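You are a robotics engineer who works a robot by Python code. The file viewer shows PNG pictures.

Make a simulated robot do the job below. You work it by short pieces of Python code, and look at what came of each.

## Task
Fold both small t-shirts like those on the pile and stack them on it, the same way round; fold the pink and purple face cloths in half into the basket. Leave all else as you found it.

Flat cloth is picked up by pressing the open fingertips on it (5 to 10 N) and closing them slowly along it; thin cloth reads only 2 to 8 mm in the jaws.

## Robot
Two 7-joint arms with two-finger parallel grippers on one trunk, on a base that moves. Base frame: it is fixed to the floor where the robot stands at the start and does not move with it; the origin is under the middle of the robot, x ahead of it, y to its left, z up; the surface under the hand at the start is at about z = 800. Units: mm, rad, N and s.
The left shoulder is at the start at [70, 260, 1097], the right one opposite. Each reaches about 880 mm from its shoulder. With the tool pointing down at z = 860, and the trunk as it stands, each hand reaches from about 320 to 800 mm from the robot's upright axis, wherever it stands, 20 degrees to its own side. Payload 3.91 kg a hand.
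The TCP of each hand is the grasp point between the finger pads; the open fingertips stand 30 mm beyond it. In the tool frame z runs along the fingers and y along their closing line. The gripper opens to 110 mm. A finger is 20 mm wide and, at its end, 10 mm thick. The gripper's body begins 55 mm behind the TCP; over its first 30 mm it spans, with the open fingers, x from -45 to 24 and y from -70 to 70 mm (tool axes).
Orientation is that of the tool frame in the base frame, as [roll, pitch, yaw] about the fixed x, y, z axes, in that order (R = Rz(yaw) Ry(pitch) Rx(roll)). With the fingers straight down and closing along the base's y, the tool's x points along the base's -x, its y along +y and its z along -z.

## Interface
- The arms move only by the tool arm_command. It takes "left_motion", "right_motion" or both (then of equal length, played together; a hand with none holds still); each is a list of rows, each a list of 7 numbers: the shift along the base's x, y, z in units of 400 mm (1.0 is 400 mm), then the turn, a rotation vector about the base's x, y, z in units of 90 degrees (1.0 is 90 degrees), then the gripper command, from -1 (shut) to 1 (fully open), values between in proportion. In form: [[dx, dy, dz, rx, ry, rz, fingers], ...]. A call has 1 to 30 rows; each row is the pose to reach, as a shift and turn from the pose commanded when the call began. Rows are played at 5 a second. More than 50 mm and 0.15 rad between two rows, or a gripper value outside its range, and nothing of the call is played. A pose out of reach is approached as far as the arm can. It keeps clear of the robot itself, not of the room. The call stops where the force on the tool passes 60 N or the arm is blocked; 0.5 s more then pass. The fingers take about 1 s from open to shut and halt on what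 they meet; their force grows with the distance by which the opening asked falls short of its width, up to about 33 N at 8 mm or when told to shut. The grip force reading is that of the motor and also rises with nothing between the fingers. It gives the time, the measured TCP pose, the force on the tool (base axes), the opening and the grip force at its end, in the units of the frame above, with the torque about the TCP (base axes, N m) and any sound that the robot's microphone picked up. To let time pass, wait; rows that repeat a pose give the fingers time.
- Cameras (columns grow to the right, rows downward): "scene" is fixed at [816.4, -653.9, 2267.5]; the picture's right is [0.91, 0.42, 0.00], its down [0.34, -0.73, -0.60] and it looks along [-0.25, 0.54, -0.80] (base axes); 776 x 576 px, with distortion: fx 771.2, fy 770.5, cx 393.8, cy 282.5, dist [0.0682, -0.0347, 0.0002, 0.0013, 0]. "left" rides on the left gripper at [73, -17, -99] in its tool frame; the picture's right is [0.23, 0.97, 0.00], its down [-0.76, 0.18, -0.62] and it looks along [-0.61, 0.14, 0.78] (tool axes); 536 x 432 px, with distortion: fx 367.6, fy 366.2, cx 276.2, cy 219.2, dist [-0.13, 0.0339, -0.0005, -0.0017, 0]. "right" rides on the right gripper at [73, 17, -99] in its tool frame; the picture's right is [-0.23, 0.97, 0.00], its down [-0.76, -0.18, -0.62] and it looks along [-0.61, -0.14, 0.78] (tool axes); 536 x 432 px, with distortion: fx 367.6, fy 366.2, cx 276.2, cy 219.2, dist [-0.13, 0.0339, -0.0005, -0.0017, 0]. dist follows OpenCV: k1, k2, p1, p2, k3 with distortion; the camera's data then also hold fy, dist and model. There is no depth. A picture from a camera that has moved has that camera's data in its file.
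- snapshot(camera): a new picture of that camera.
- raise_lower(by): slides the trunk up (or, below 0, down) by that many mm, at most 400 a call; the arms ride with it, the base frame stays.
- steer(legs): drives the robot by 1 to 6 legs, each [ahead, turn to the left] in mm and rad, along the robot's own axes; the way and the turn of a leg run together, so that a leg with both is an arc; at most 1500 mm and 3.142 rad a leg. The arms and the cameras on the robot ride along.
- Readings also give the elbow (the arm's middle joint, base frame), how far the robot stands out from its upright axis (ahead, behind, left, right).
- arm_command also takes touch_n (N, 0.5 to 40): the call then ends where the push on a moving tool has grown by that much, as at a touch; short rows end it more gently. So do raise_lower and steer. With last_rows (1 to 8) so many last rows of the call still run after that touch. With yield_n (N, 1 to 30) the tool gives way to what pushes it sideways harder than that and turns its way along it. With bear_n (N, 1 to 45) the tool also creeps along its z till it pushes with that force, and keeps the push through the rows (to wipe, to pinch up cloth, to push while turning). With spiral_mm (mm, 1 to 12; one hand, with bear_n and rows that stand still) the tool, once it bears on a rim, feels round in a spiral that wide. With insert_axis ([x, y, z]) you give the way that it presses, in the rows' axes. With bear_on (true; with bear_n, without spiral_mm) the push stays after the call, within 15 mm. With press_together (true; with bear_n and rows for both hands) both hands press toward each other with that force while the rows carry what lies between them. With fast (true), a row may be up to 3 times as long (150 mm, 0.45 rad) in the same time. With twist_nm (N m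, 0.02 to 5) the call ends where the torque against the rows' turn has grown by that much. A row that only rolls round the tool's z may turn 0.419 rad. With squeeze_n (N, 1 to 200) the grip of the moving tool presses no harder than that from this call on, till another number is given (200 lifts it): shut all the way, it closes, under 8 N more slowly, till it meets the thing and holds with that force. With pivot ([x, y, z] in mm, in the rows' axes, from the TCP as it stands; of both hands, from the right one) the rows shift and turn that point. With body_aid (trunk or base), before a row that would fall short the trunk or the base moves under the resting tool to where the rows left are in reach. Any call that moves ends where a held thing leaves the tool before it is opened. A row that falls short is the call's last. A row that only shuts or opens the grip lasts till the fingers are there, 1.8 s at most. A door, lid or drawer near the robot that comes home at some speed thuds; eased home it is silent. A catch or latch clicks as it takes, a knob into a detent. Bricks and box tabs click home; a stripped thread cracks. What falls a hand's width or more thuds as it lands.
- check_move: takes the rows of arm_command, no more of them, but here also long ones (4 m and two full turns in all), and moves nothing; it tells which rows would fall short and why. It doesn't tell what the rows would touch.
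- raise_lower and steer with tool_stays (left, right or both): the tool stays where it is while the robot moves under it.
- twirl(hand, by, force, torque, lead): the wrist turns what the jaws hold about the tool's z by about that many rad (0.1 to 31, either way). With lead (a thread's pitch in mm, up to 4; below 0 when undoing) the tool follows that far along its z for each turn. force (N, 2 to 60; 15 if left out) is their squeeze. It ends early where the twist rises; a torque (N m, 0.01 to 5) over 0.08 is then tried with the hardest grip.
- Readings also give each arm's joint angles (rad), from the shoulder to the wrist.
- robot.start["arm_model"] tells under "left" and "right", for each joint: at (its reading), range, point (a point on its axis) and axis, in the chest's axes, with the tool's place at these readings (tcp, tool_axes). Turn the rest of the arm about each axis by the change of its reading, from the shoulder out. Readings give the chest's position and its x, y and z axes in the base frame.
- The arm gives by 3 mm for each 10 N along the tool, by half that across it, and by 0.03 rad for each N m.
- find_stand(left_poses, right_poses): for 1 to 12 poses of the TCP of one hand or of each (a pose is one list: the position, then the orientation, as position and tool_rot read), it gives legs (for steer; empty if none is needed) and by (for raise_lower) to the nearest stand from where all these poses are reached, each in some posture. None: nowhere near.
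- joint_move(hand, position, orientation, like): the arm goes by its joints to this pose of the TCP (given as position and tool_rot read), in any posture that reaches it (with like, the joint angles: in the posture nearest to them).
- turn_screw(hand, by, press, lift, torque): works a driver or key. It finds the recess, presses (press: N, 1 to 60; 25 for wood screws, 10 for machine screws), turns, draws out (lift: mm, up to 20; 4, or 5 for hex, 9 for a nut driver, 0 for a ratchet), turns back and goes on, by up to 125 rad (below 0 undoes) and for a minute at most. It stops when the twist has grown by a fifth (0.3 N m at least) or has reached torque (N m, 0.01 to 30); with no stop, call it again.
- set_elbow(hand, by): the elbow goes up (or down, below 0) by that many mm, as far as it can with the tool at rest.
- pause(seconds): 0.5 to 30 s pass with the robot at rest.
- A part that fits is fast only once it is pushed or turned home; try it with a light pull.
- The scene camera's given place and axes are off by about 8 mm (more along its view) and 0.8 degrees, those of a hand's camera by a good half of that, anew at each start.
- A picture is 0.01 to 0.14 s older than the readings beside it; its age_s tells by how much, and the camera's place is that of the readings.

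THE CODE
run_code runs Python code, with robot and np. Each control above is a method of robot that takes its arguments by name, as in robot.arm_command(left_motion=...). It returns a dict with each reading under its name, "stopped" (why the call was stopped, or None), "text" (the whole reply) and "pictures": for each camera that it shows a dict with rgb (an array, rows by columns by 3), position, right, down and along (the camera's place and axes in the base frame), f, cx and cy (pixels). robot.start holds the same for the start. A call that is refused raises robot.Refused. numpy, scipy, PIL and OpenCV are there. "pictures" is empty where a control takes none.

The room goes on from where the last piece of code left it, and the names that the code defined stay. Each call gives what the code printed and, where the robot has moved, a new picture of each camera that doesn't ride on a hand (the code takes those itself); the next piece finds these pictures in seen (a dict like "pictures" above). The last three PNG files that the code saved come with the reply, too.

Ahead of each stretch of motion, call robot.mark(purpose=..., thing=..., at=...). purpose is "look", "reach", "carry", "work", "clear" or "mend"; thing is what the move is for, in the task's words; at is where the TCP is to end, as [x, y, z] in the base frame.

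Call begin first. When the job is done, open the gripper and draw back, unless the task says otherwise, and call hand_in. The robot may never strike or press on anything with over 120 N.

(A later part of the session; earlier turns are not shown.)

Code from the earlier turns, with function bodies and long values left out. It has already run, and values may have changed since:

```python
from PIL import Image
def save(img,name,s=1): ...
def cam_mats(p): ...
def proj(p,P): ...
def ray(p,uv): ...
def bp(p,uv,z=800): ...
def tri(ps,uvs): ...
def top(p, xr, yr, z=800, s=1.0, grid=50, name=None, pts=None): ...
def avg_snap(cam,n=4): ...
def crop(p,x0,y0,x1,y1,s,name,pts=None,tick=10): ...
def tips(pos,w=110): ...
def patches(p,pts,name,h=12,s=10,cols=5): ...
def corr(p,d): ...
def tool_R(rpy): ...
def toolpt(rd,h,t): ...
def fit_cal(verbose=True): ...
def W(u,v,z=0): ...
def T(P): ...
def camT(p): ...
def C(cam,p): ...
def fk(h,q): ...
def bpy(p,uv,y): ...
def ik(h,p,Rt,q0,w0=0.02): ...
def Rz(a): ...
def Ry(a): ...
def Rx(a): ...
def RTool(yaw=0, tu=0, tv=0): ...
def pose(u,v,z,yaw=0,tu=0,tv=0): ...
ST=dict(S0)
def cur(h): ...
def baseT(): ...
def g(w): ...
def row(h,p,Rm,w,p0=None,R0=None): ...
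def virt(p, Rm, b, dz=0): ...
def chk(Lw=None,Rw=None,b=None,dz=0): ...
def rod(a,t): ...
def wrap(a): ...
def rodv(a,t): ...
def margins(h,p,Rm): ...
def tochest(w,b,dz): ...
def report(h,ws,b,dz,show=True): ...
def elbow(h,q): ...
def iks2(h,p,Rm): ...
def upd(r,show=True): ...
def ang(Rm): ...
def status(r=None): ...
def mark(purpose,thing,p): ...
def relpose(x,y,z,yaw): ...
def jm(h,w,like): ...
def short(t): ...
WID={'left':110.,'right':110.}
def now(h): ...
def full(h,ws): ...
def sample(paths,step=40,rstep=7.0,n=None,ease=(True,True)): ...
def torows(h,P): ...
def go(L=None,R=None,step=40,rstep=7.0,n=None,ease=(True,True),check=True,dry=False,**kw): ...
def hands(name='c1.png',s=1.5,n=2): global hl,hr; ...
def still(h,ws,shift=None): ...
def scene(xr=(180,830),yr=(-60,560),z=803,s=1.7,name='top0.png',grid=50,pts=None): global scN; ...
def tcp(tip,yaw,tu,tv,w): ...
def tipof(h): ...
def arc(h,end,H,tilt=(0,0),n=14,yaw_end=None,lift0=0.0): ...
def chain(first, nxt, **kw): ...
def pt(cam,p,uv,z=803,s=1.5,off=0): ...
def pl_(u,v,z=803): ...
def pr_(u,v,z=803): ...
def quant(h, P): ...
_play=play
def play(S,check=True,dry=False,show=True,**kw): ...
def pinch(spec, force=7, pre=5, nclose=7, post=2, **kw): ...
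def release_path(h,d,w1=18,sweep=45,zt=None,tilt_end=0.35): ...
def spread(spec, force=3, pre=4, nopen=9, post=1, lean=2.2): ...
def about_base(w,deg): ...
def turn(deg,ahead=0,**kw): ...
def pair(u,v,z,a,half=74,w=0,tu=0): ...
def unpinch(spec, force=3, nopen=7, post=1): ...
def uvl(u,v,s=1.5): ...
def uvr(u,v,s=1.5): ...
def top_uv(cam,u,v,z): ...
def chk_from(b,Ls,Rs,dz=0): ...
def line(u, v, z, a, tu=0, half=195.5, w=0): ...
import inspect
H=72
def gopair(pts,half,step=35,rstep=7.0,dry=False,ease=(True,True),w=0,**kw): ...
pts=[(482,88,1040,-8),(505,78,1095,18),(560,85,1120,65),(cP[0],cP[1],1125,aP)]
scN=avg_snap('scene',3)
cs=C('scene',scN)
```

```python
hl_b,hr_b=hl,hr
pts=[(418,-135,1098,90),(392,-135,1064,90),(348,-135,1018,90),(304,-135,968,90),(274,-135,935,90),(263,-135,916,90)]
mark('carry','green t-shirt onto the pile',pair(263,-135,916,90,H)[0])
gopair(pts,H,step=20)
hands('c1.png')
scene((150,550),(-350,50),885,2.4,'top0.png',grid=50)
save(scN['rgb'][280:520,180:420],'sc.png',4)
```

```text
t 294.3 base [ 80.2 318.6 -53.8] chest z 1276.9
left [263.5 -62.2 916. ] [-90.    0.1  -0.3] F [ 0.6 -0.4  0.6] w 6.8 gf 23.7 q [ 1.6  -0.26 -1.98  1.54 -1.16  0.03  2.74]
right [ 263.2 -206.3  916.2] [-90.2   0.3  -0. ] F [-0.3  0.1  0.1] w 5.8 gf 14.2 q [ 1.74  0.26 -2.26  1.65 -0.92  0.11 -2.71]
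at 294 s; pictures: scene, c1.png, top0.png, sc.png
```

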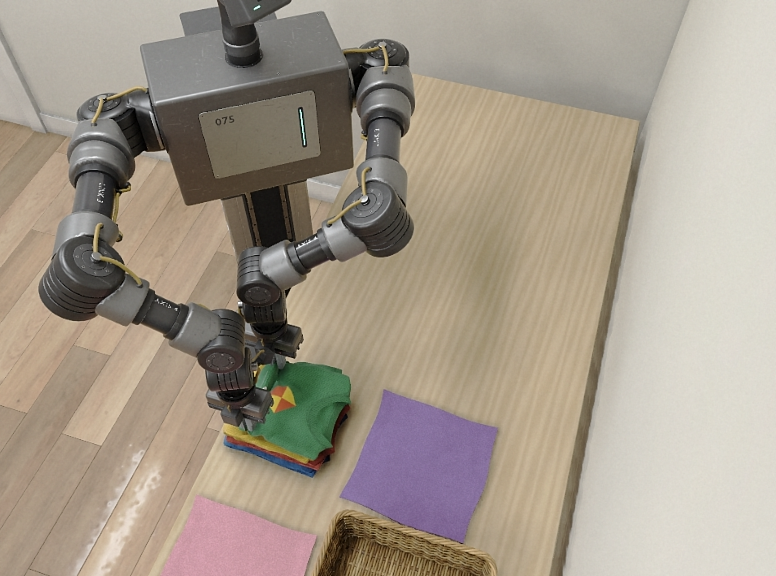

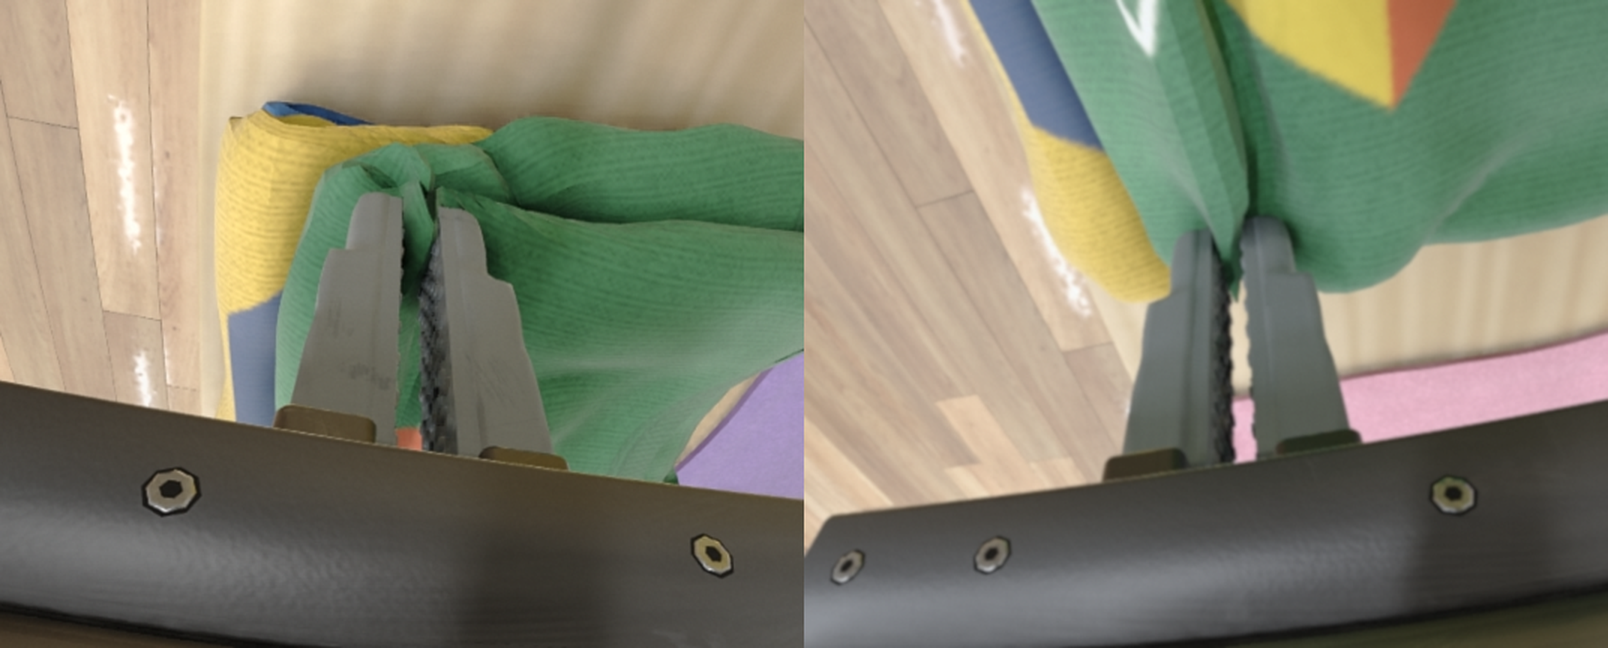

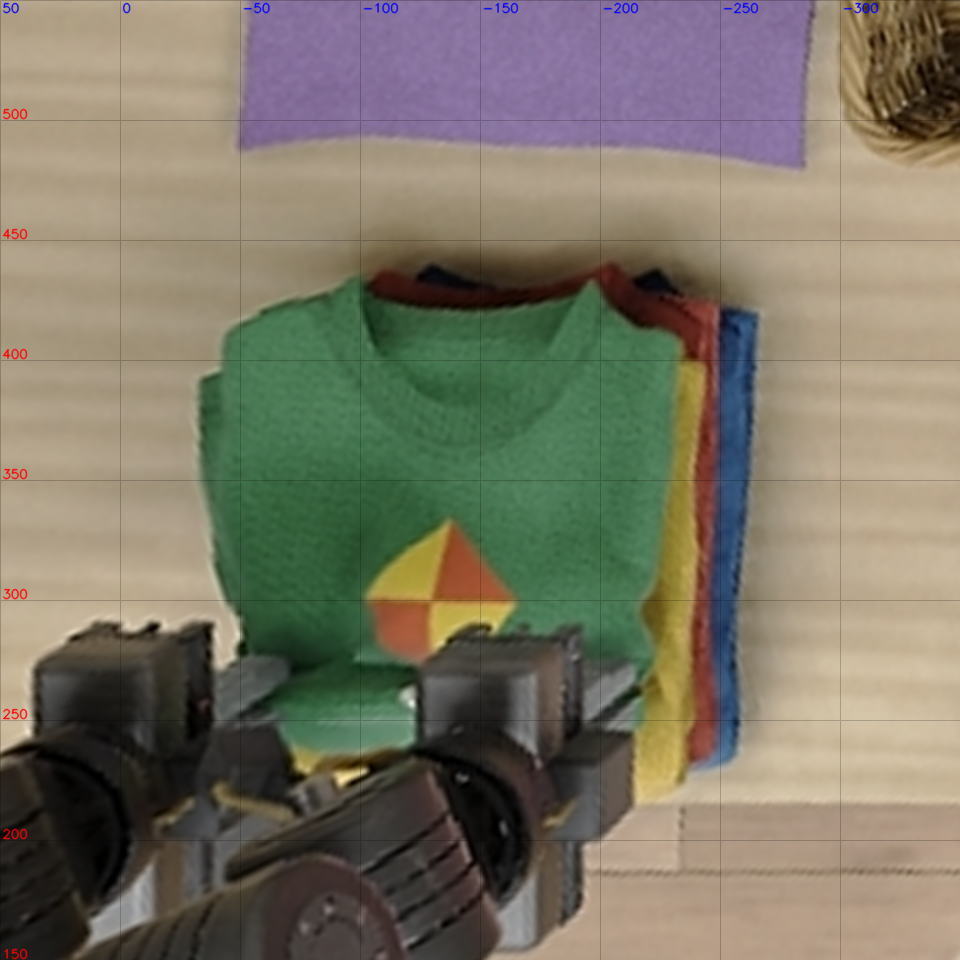

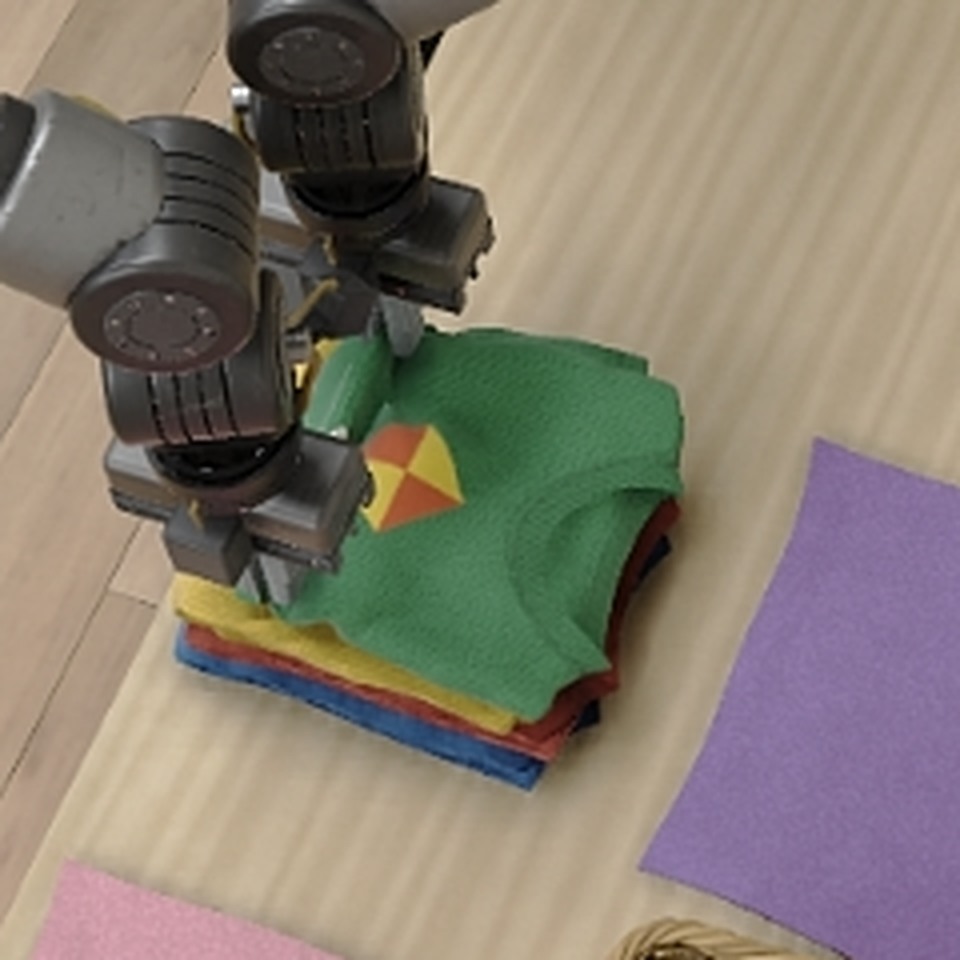

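```python
def unpinch2(spec,force=4,pre=5,nopen=8,post=2):
    args={}
    for h,(d,w1) in spec.items():
        w0=ST[h+'_width']; op=list(np.linspace(w0,w1,nopen+1)[1:])
        ws=[0]*pre+op+[w1]*post; wl=[w0]*(pre-1)+op+[w1]*(post+1)
        args[h+'_motion']=still(h,ws,[np.r_[np.array(d)*(w-w0)/(w1-w0),0] for w in wl])
    r=robot.arm_command(**args,bear_n=force)
    for h in spec: WID[h]=spec[h][1]
    return upd(r)
mark('clear','green t-shirt',(242,-62,905))
unpinch2({'left':((-21,0),50),'right':((-21,0),50)},force=5,pre=5)
hands('c1.png')
scene((150,550),(-350,50),885,2.4,'top0.png',grid=50)
save(scN['rgb'][280:520,180:420],'sc.png',4)
```

```text
t 297.8 base [ 80.2 318.6 -53.8] chest z 1276.9
left [242.1 -62.8 901.9] [-89.9   0.1   0. ] F [ 0.5 -0.3  1.1] w 50.0 gf 0.2 q [ 1.56 -0.31 -1.98  1.49 -1.16  0.02  2.75]
right [ 242.5 -206.6  898. ] [-90.1   0.2  -0. ] F [-0.1  0.1  0.9] w 49.7 gf 0.0 q [ 1.71  0.3  -2.28  1.68 -0.9   0.06 -2.72]
at 298 s; pictures: scene, c1.png, top0.png, sc.png
```

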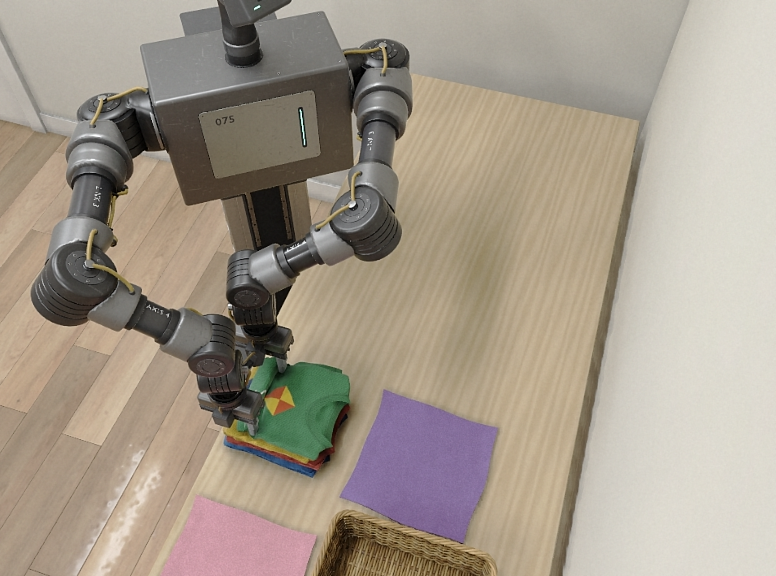

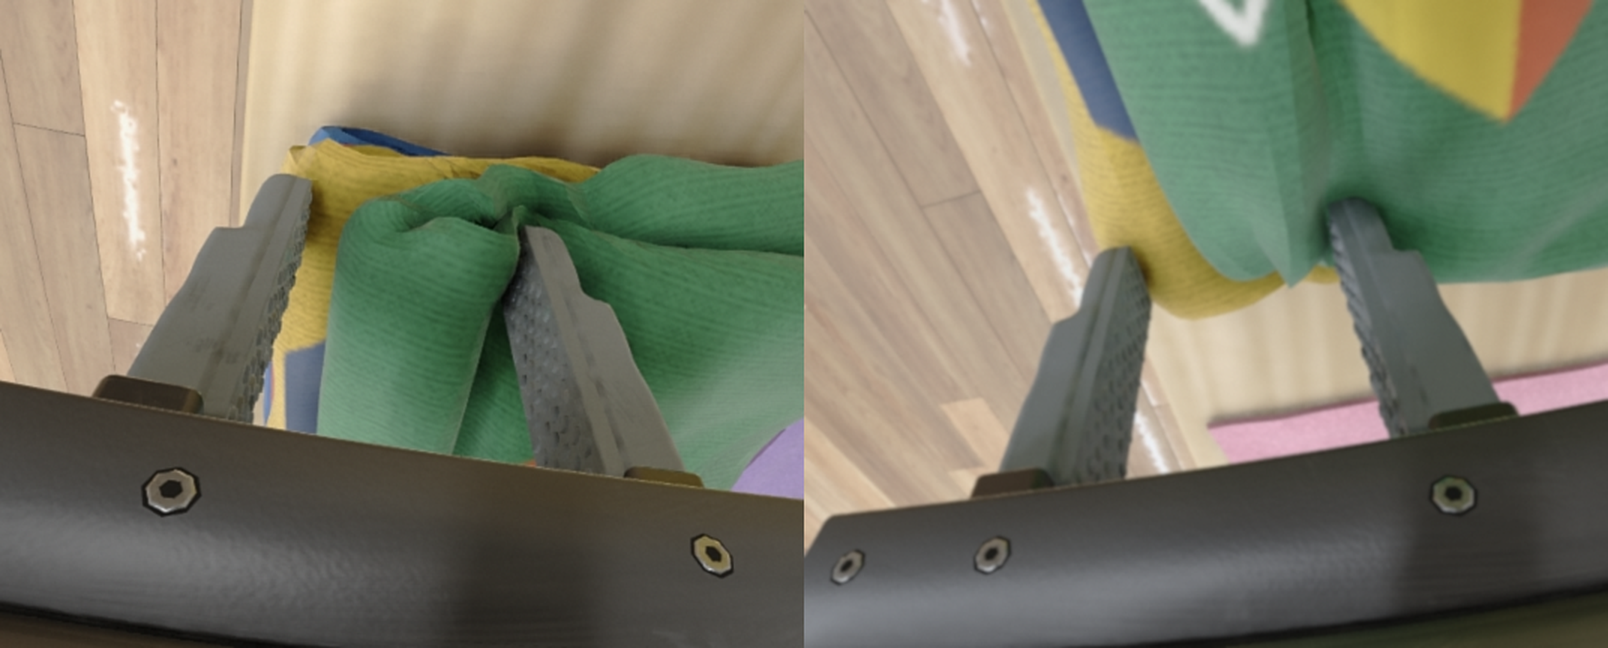

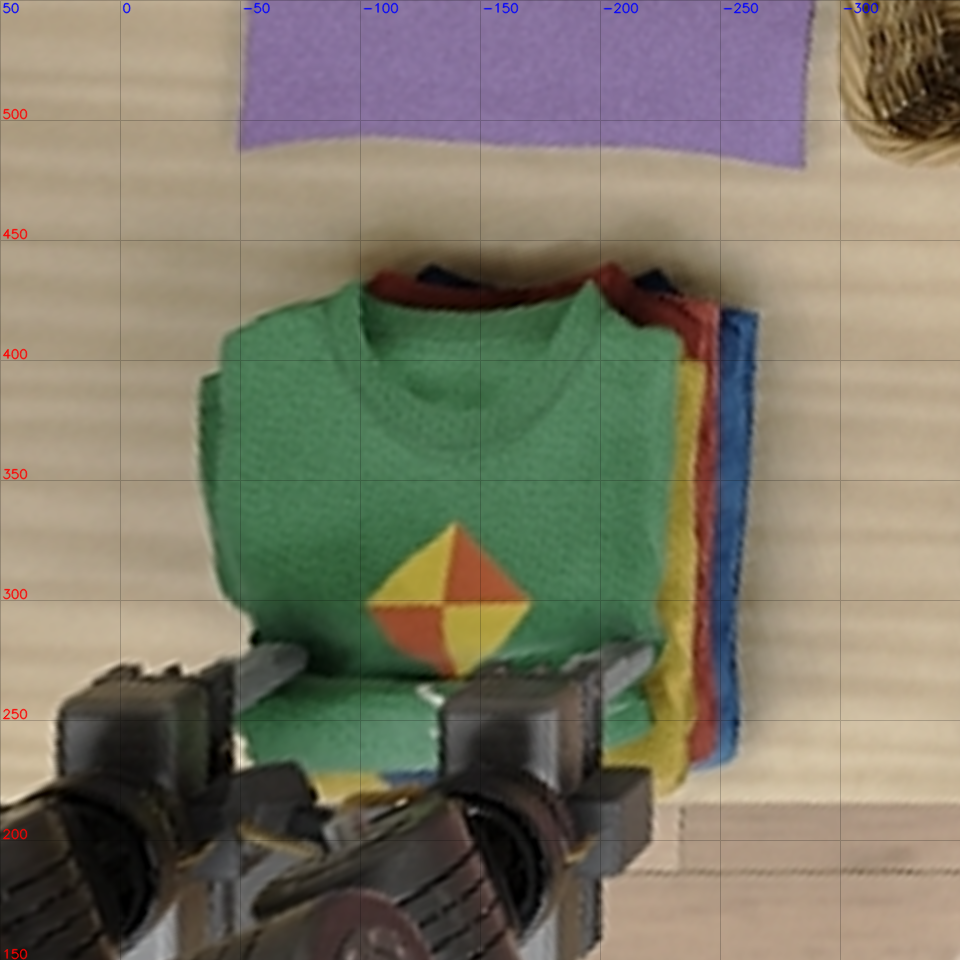

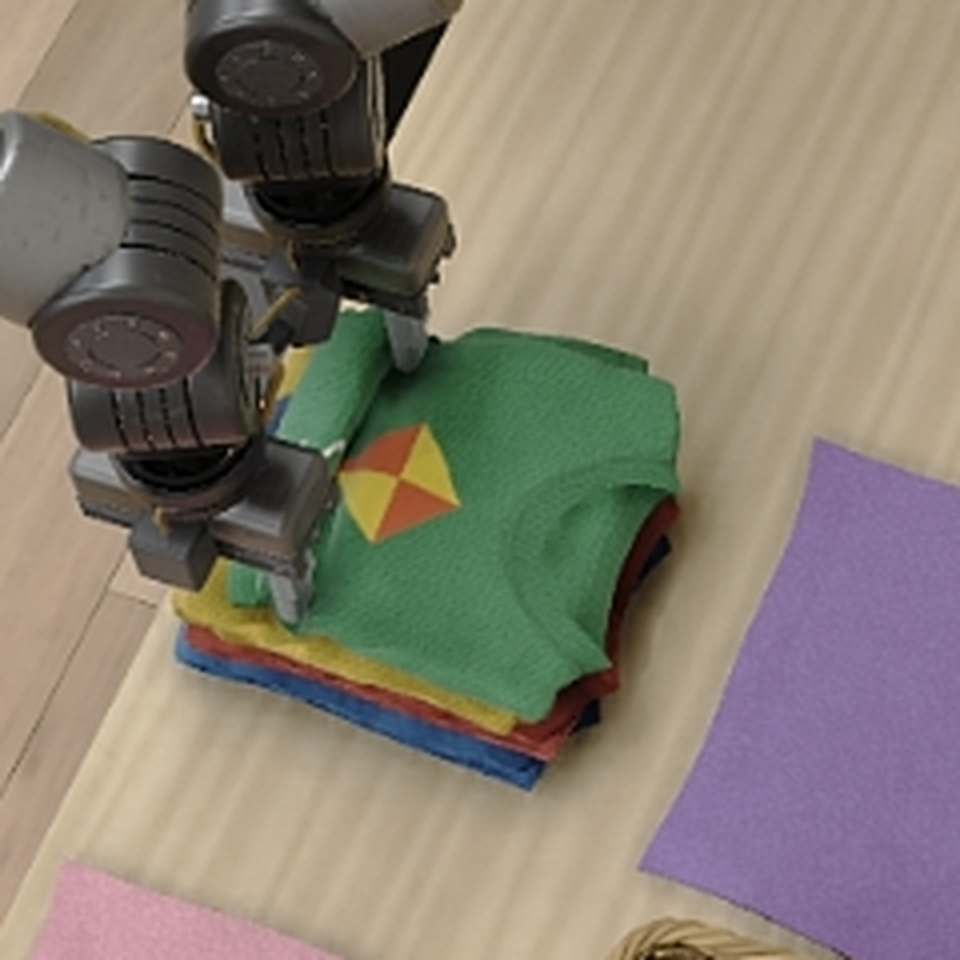

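```python
mark('clear','green t-shirt',(256,-62,940))
go([(244,-63,920,-90,0,0,50),(256,-64,940,-90,0,0,50)],[(244,-206,918,270,0,0,50),(256,-206,940,270,0,0,50)],step=15)
hands('c1.png')
scene((150,550),(-350,50),885,2.4,'top0.png',grid=50)
save(scN['rgb'][280:520,180:420],'sc.png',4)
```

```text
t 299.3 base [ 80.2 318.6 -53.8] chest z 1276.9
left [255.7 -64.  939.5] [-90.   0.  -0.] F [ 0.4 -0.2  0.2] w 50.0 gf 0.1 q [ 1.63 -0.26 -1.92  1.55 -1.21  0.06  2.76]
right [ 256.1 -206.   939.9] [-90.1   0.1  -0. ] F [-0.4 -0.1 -0.2] w 49.7 gf 0.1 q [ 1.78  0.29 -2.24  1.7  -0.95  0.13 -2.7 ]
at 299 s; pictures: scene, c1.png, top0.png, sc.png
```

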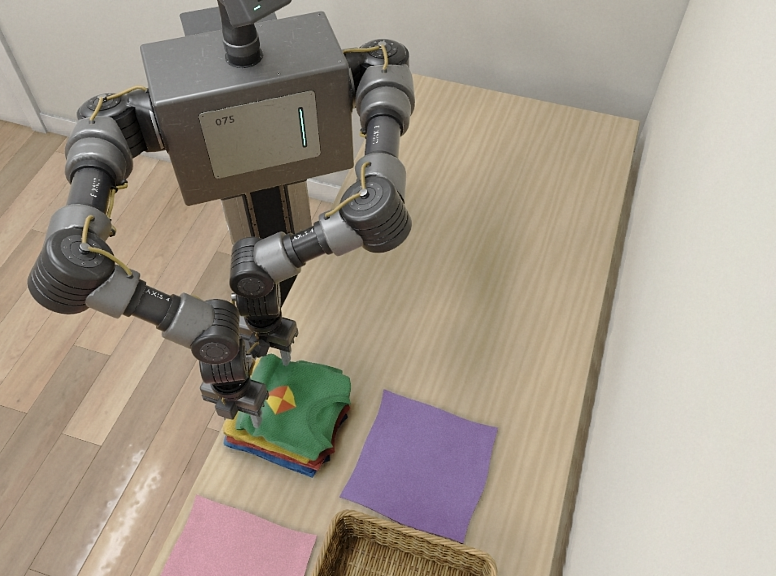

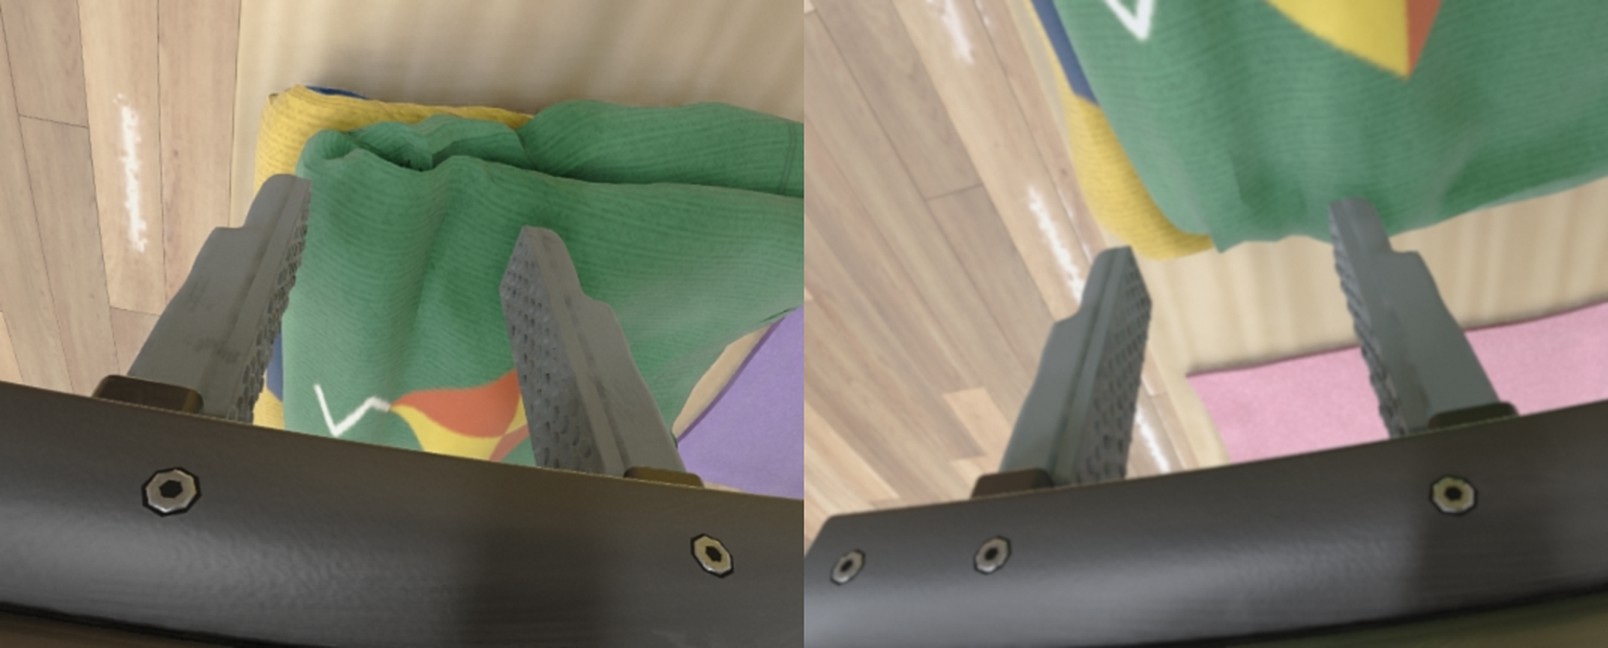

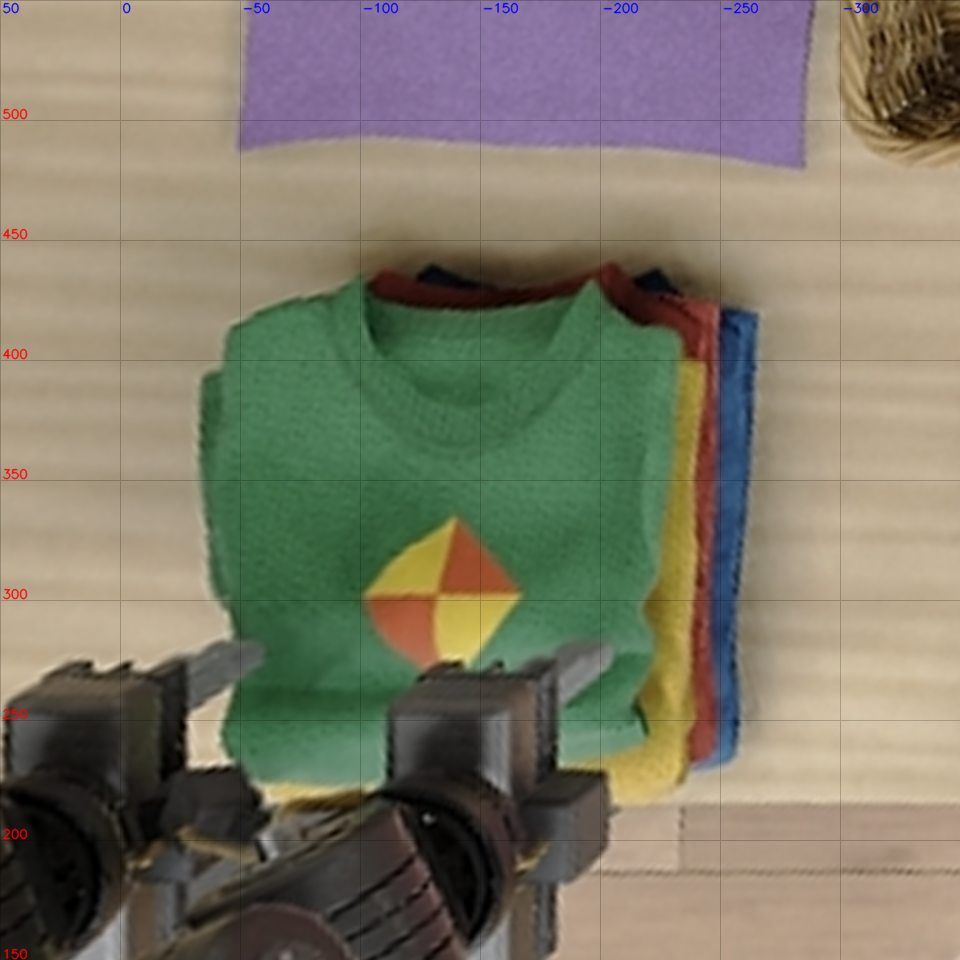

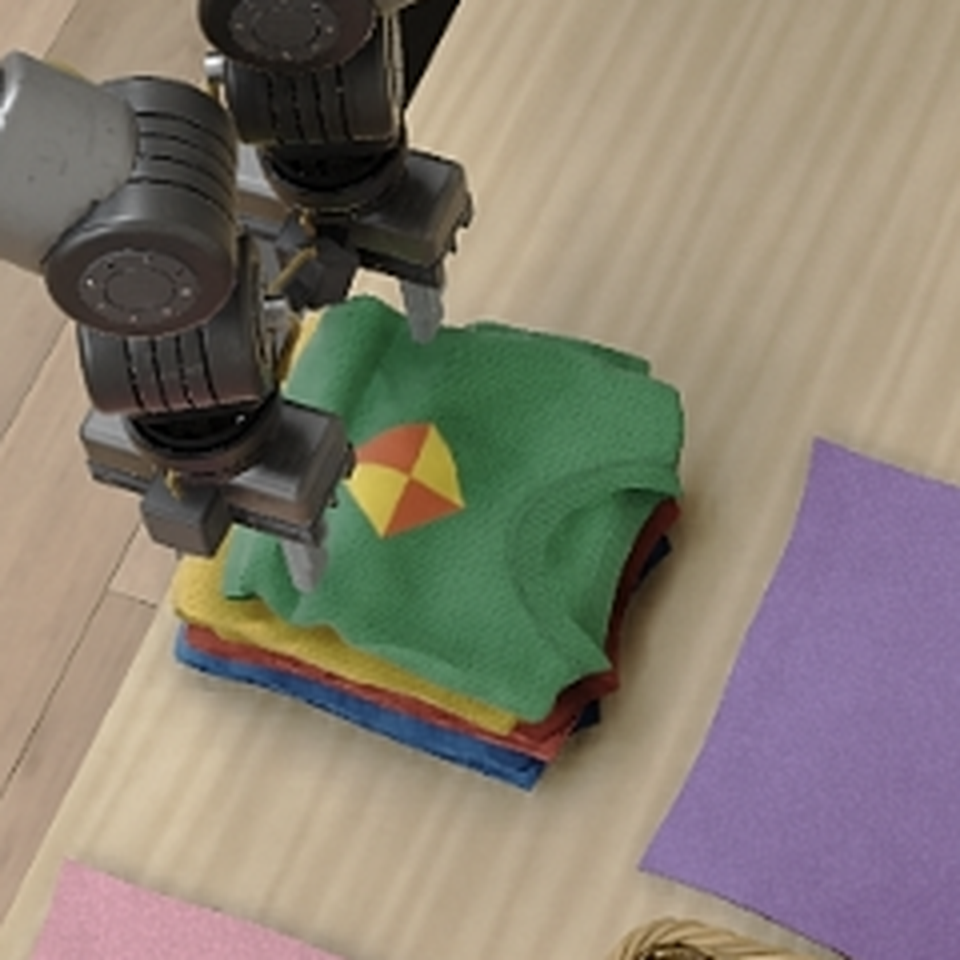

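```python
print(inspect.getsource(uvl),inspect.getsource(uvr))
cl,cr,cs=C('left',hl),C('right',hr),C('scene',scN)
print('tail V',tri([cl,cr],[uvl(337,434),uvr(1143,39)]).round(1))
s=lambda x,y:(x/4+180-0.375,y/4+280-0.375)
print('kite right',tri([cs,cr],[s(385,538),uvr(1410,78)]).round(1))
print('kite left',tri([cs,cl],[s(428,423),uvl(517,370)]).round(1))
for z in (885,895): print(z,'fold L',pl_(303,160,z).round(0),pl_(285,400,z).round(0),'fold R',pr_(1175,222,z).round(0),pr_(1070,20,z).round(0))
```

```text
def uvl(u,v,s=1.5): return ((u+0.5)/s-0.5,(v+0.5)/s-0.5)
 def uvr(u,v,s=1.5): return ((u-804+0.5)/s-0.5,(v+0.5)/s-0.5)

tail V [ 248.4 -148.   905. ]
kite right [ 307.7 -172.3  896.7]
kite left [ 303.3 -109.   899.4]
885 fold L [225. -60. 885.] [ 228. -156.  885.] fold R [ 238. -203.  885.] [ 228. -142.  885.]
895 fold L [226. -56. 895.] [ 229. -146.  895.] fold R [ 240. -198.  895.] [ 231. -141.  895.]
at 299 s; pictures: none, as the robot has not moved
```

```python
mark('reach','green t-shirt (smooth the fold)',(303,-68,899))
L=[(282,-66,940,-90,-2,0,14),(300,-68,926,-90,-4.5,0,0),(303,-68,900,-90,-5,0,0)]
R=[(282,-205,940,270,-2,0,14),(300,-205,926,270,-4.5,0,0),(303,-205,898,270,-5,0,0)]
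go(L,R,step=9)
hands('c1.png')
```

```text
t 302.0 base [ 80.2 318.6 -53.8] chest z 1275.4
left [303.8 -67.7 900.4] [-90.   -5.   -0.1] F [ 0.2 -0.4  1. ] w 0.0 gf 17.0 q [ 1.56 -0.13 -1.98  1.52 -1.09  0.05  2.59]
right [ 303.1 -204.3  898.3] [-90.   -5.4   0. ] F [-0.2  0.   2. ] w 3.2 gf 32.9 q [ 1.68  0.09 -2.28  1.39 -0.98  0.26 -2.76]
at 302 s; pictures: scene, c1.png
```

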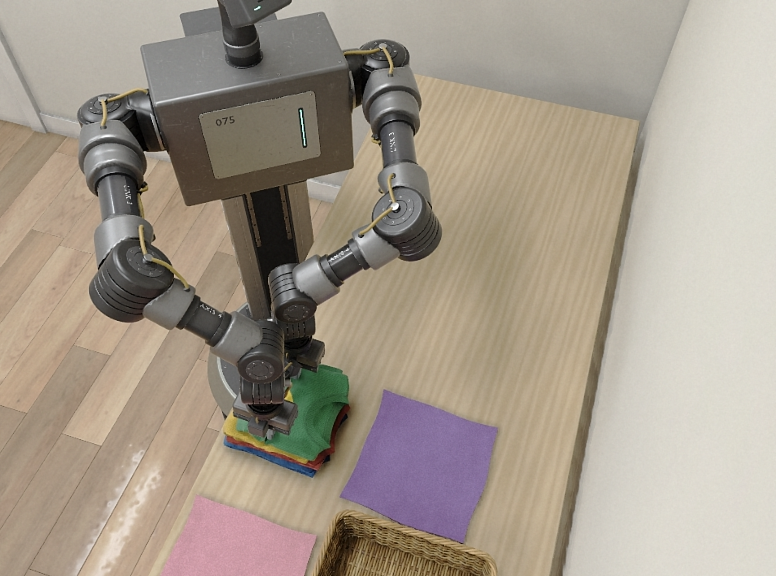

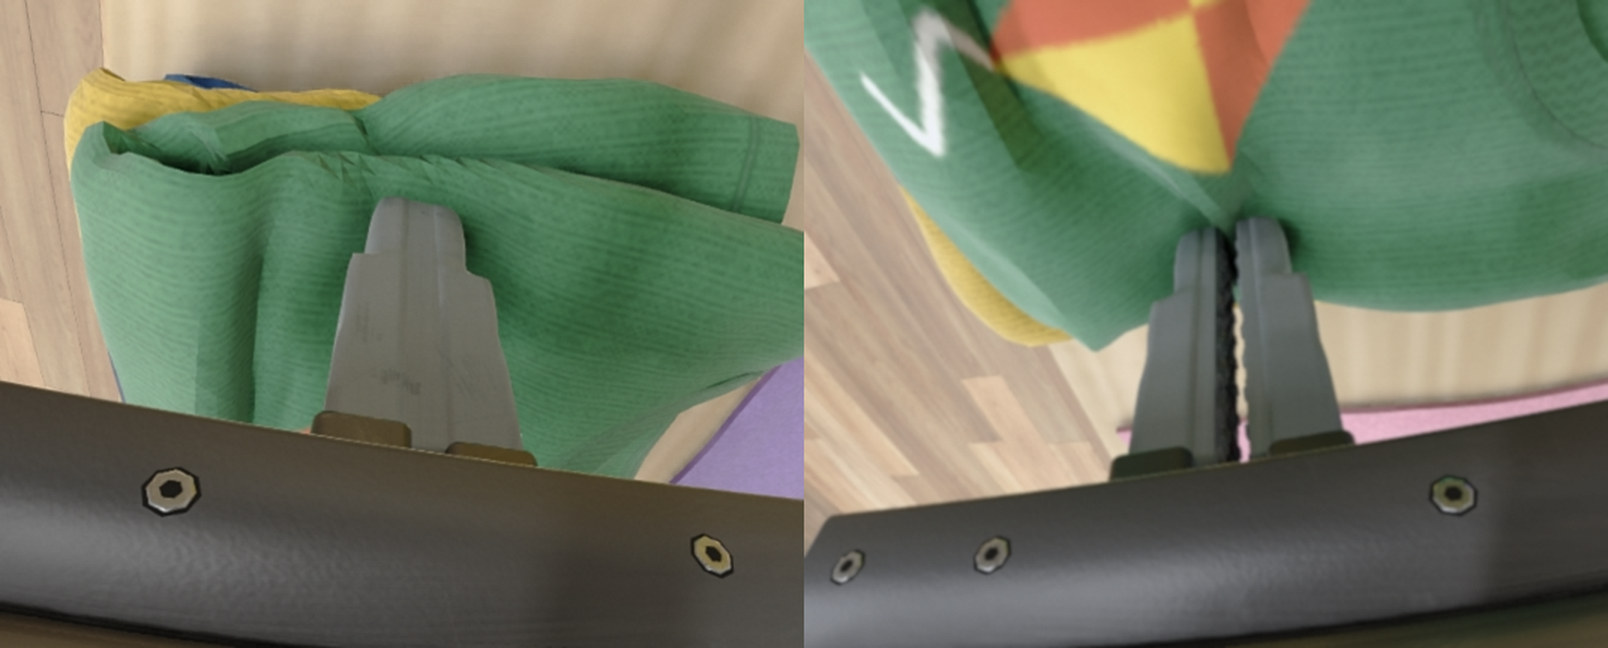

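```python
def stroke(spec,lean,nopen=9,pre=2,post=1,**kw):
    # spec[h]=(TCP z with shut jaws, direction of the moving finger, final opening); the other finger stays where it is
    S={}
    for h,(z,d,w1) in spec.items():
        a=now(h); w0=WID[h]; ws=[w0]*pre+list(np.linspace(w0,w1,nopen+1)[1:])+[w1]*post; wl=ws[1:]+[w1]; wl[:pre]=[w0]*pre
        S[h]=np.array([np.r_[a[:2]+np.array(d)*(x-w0)/2,z+(x-w0)/2*np.sin(np.radians(lean)),a[3],lean*d[0],lean*d[1],w] for x,w in zip(wl,ws)])
    return _play(S,check=False,**kw)
mark('work','green t-shirt (smooth the fold)',(261,-68,900))
stroke({'left':(895.5,(-1,0),84),'right':(895,(-1,0),84)},5,nopen=10)
hands('c1.png')
scene((150,550),(-350,50),885,2.4,'top0.png',grid=50)
save(scN['rgb'][280:520,180:420],'sc.png',4)
```

```text
t 305.7 base [ 80.2 318.6 -53.8] chest z 1275.3
left [261.7 -67.4 899.5] [-90.   -4.9   0.1] F [ 0.7 -0.3  2. ] w 84.2 gf 0.2 q [ 1.54 -0.21 -1.95  1.5  -1.12  0.04  2.66]
right [ 260.9 -204.5  898. ] [-90.   -4.6   0. ] F [0.  0.  0.9] w 84.2 gf 0.3 q [ 1.7   0.2  -2.28  1.56 -0.96  0.17 -2.73]
at 306 s; pictures: scene, c1.png, top0.png, sc.png
```

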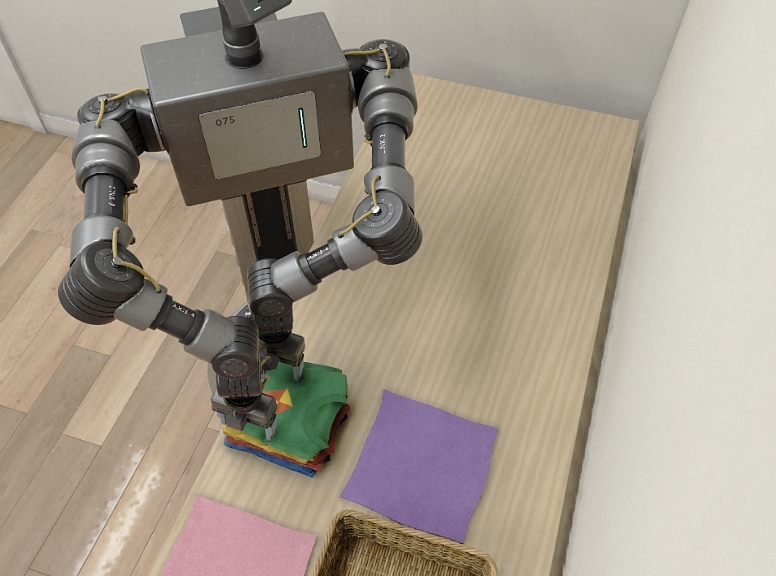

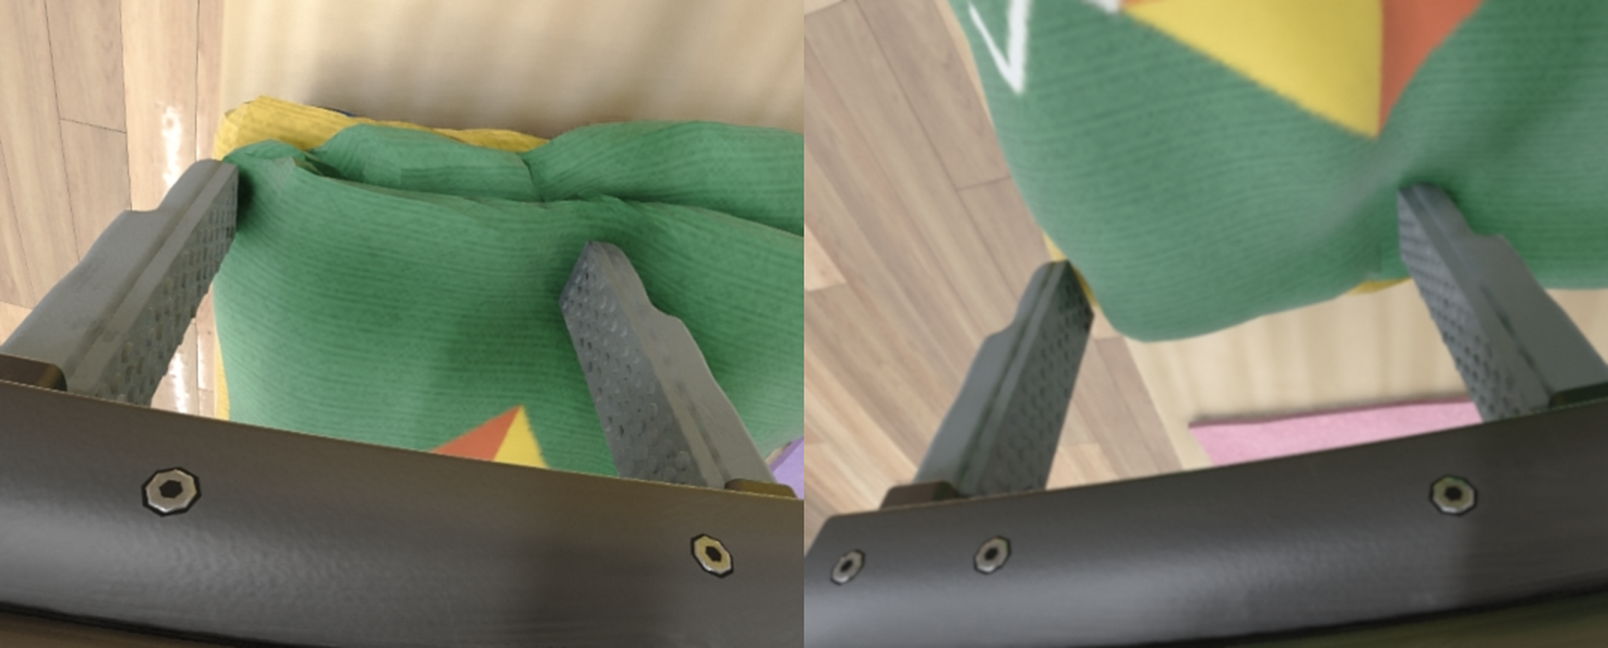

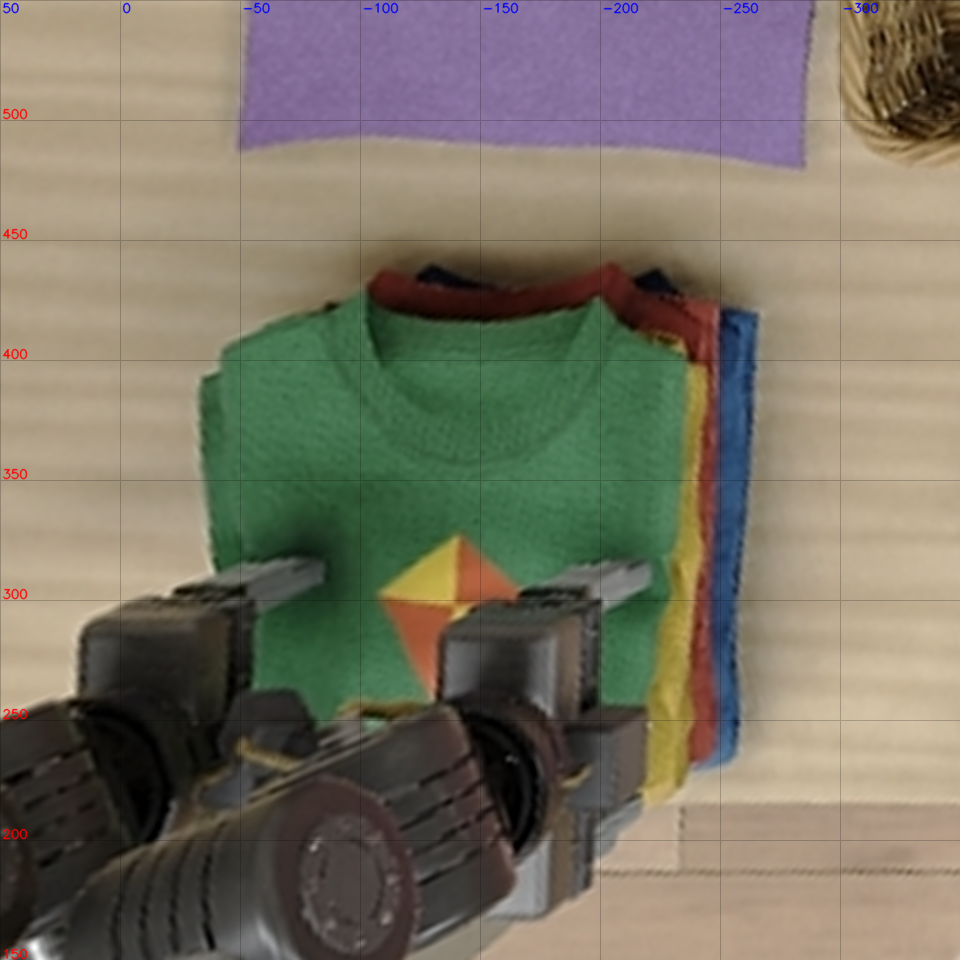

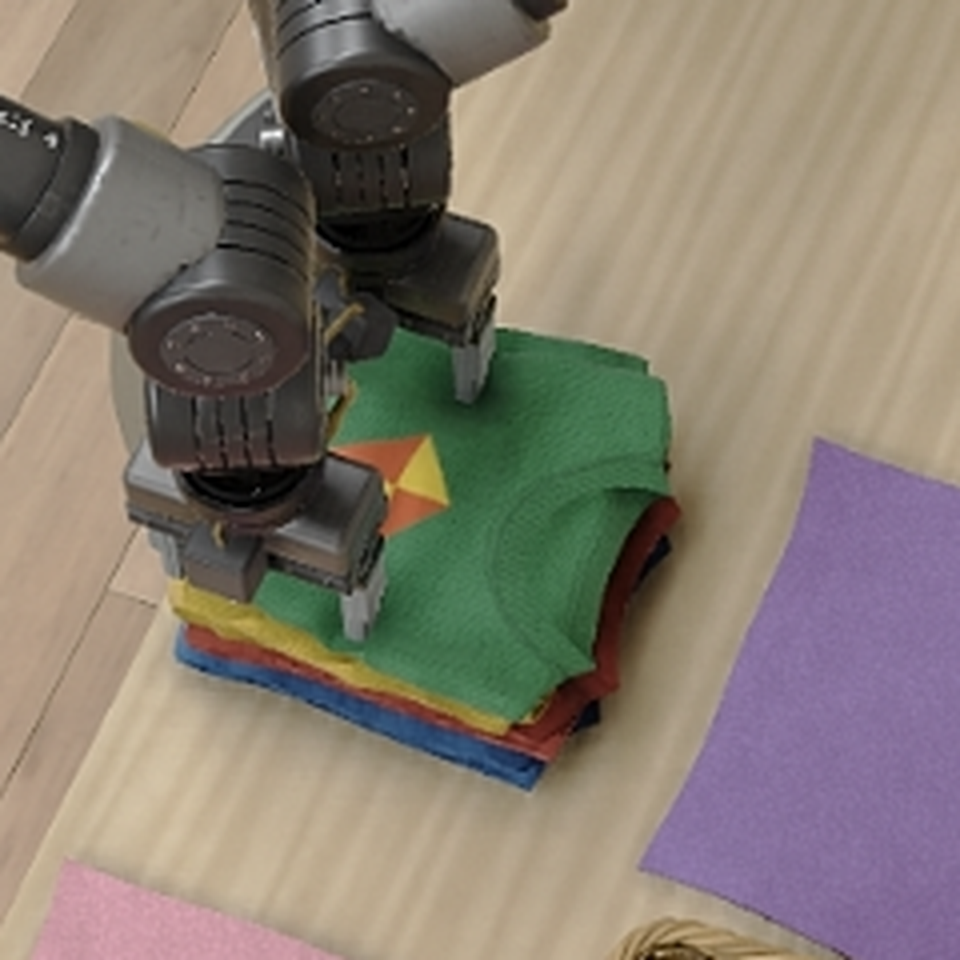

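```python
cl,cr,cs=C('left',hl_b),C('right',hr_b),C('scene',scN)
ims=[]
for z in (880,):
    for c_ in (cs,cr,cl):
        top(c_,(440,860),(-620,-240),z=z,s=1.4,name='t.png',grid=50); ims.append(np.array(Image.open('t.png').convert('RGB')))
save(np.hstack(ims),'top0.png')
save(hr_b['rgb'][40:330,300:536],'c1.png',4)
save(scN['rgb'][480:576,290:520],'sc.png',5)
```

```text
at 306 s; pictures: top0.png, c1.png, sc.png
```

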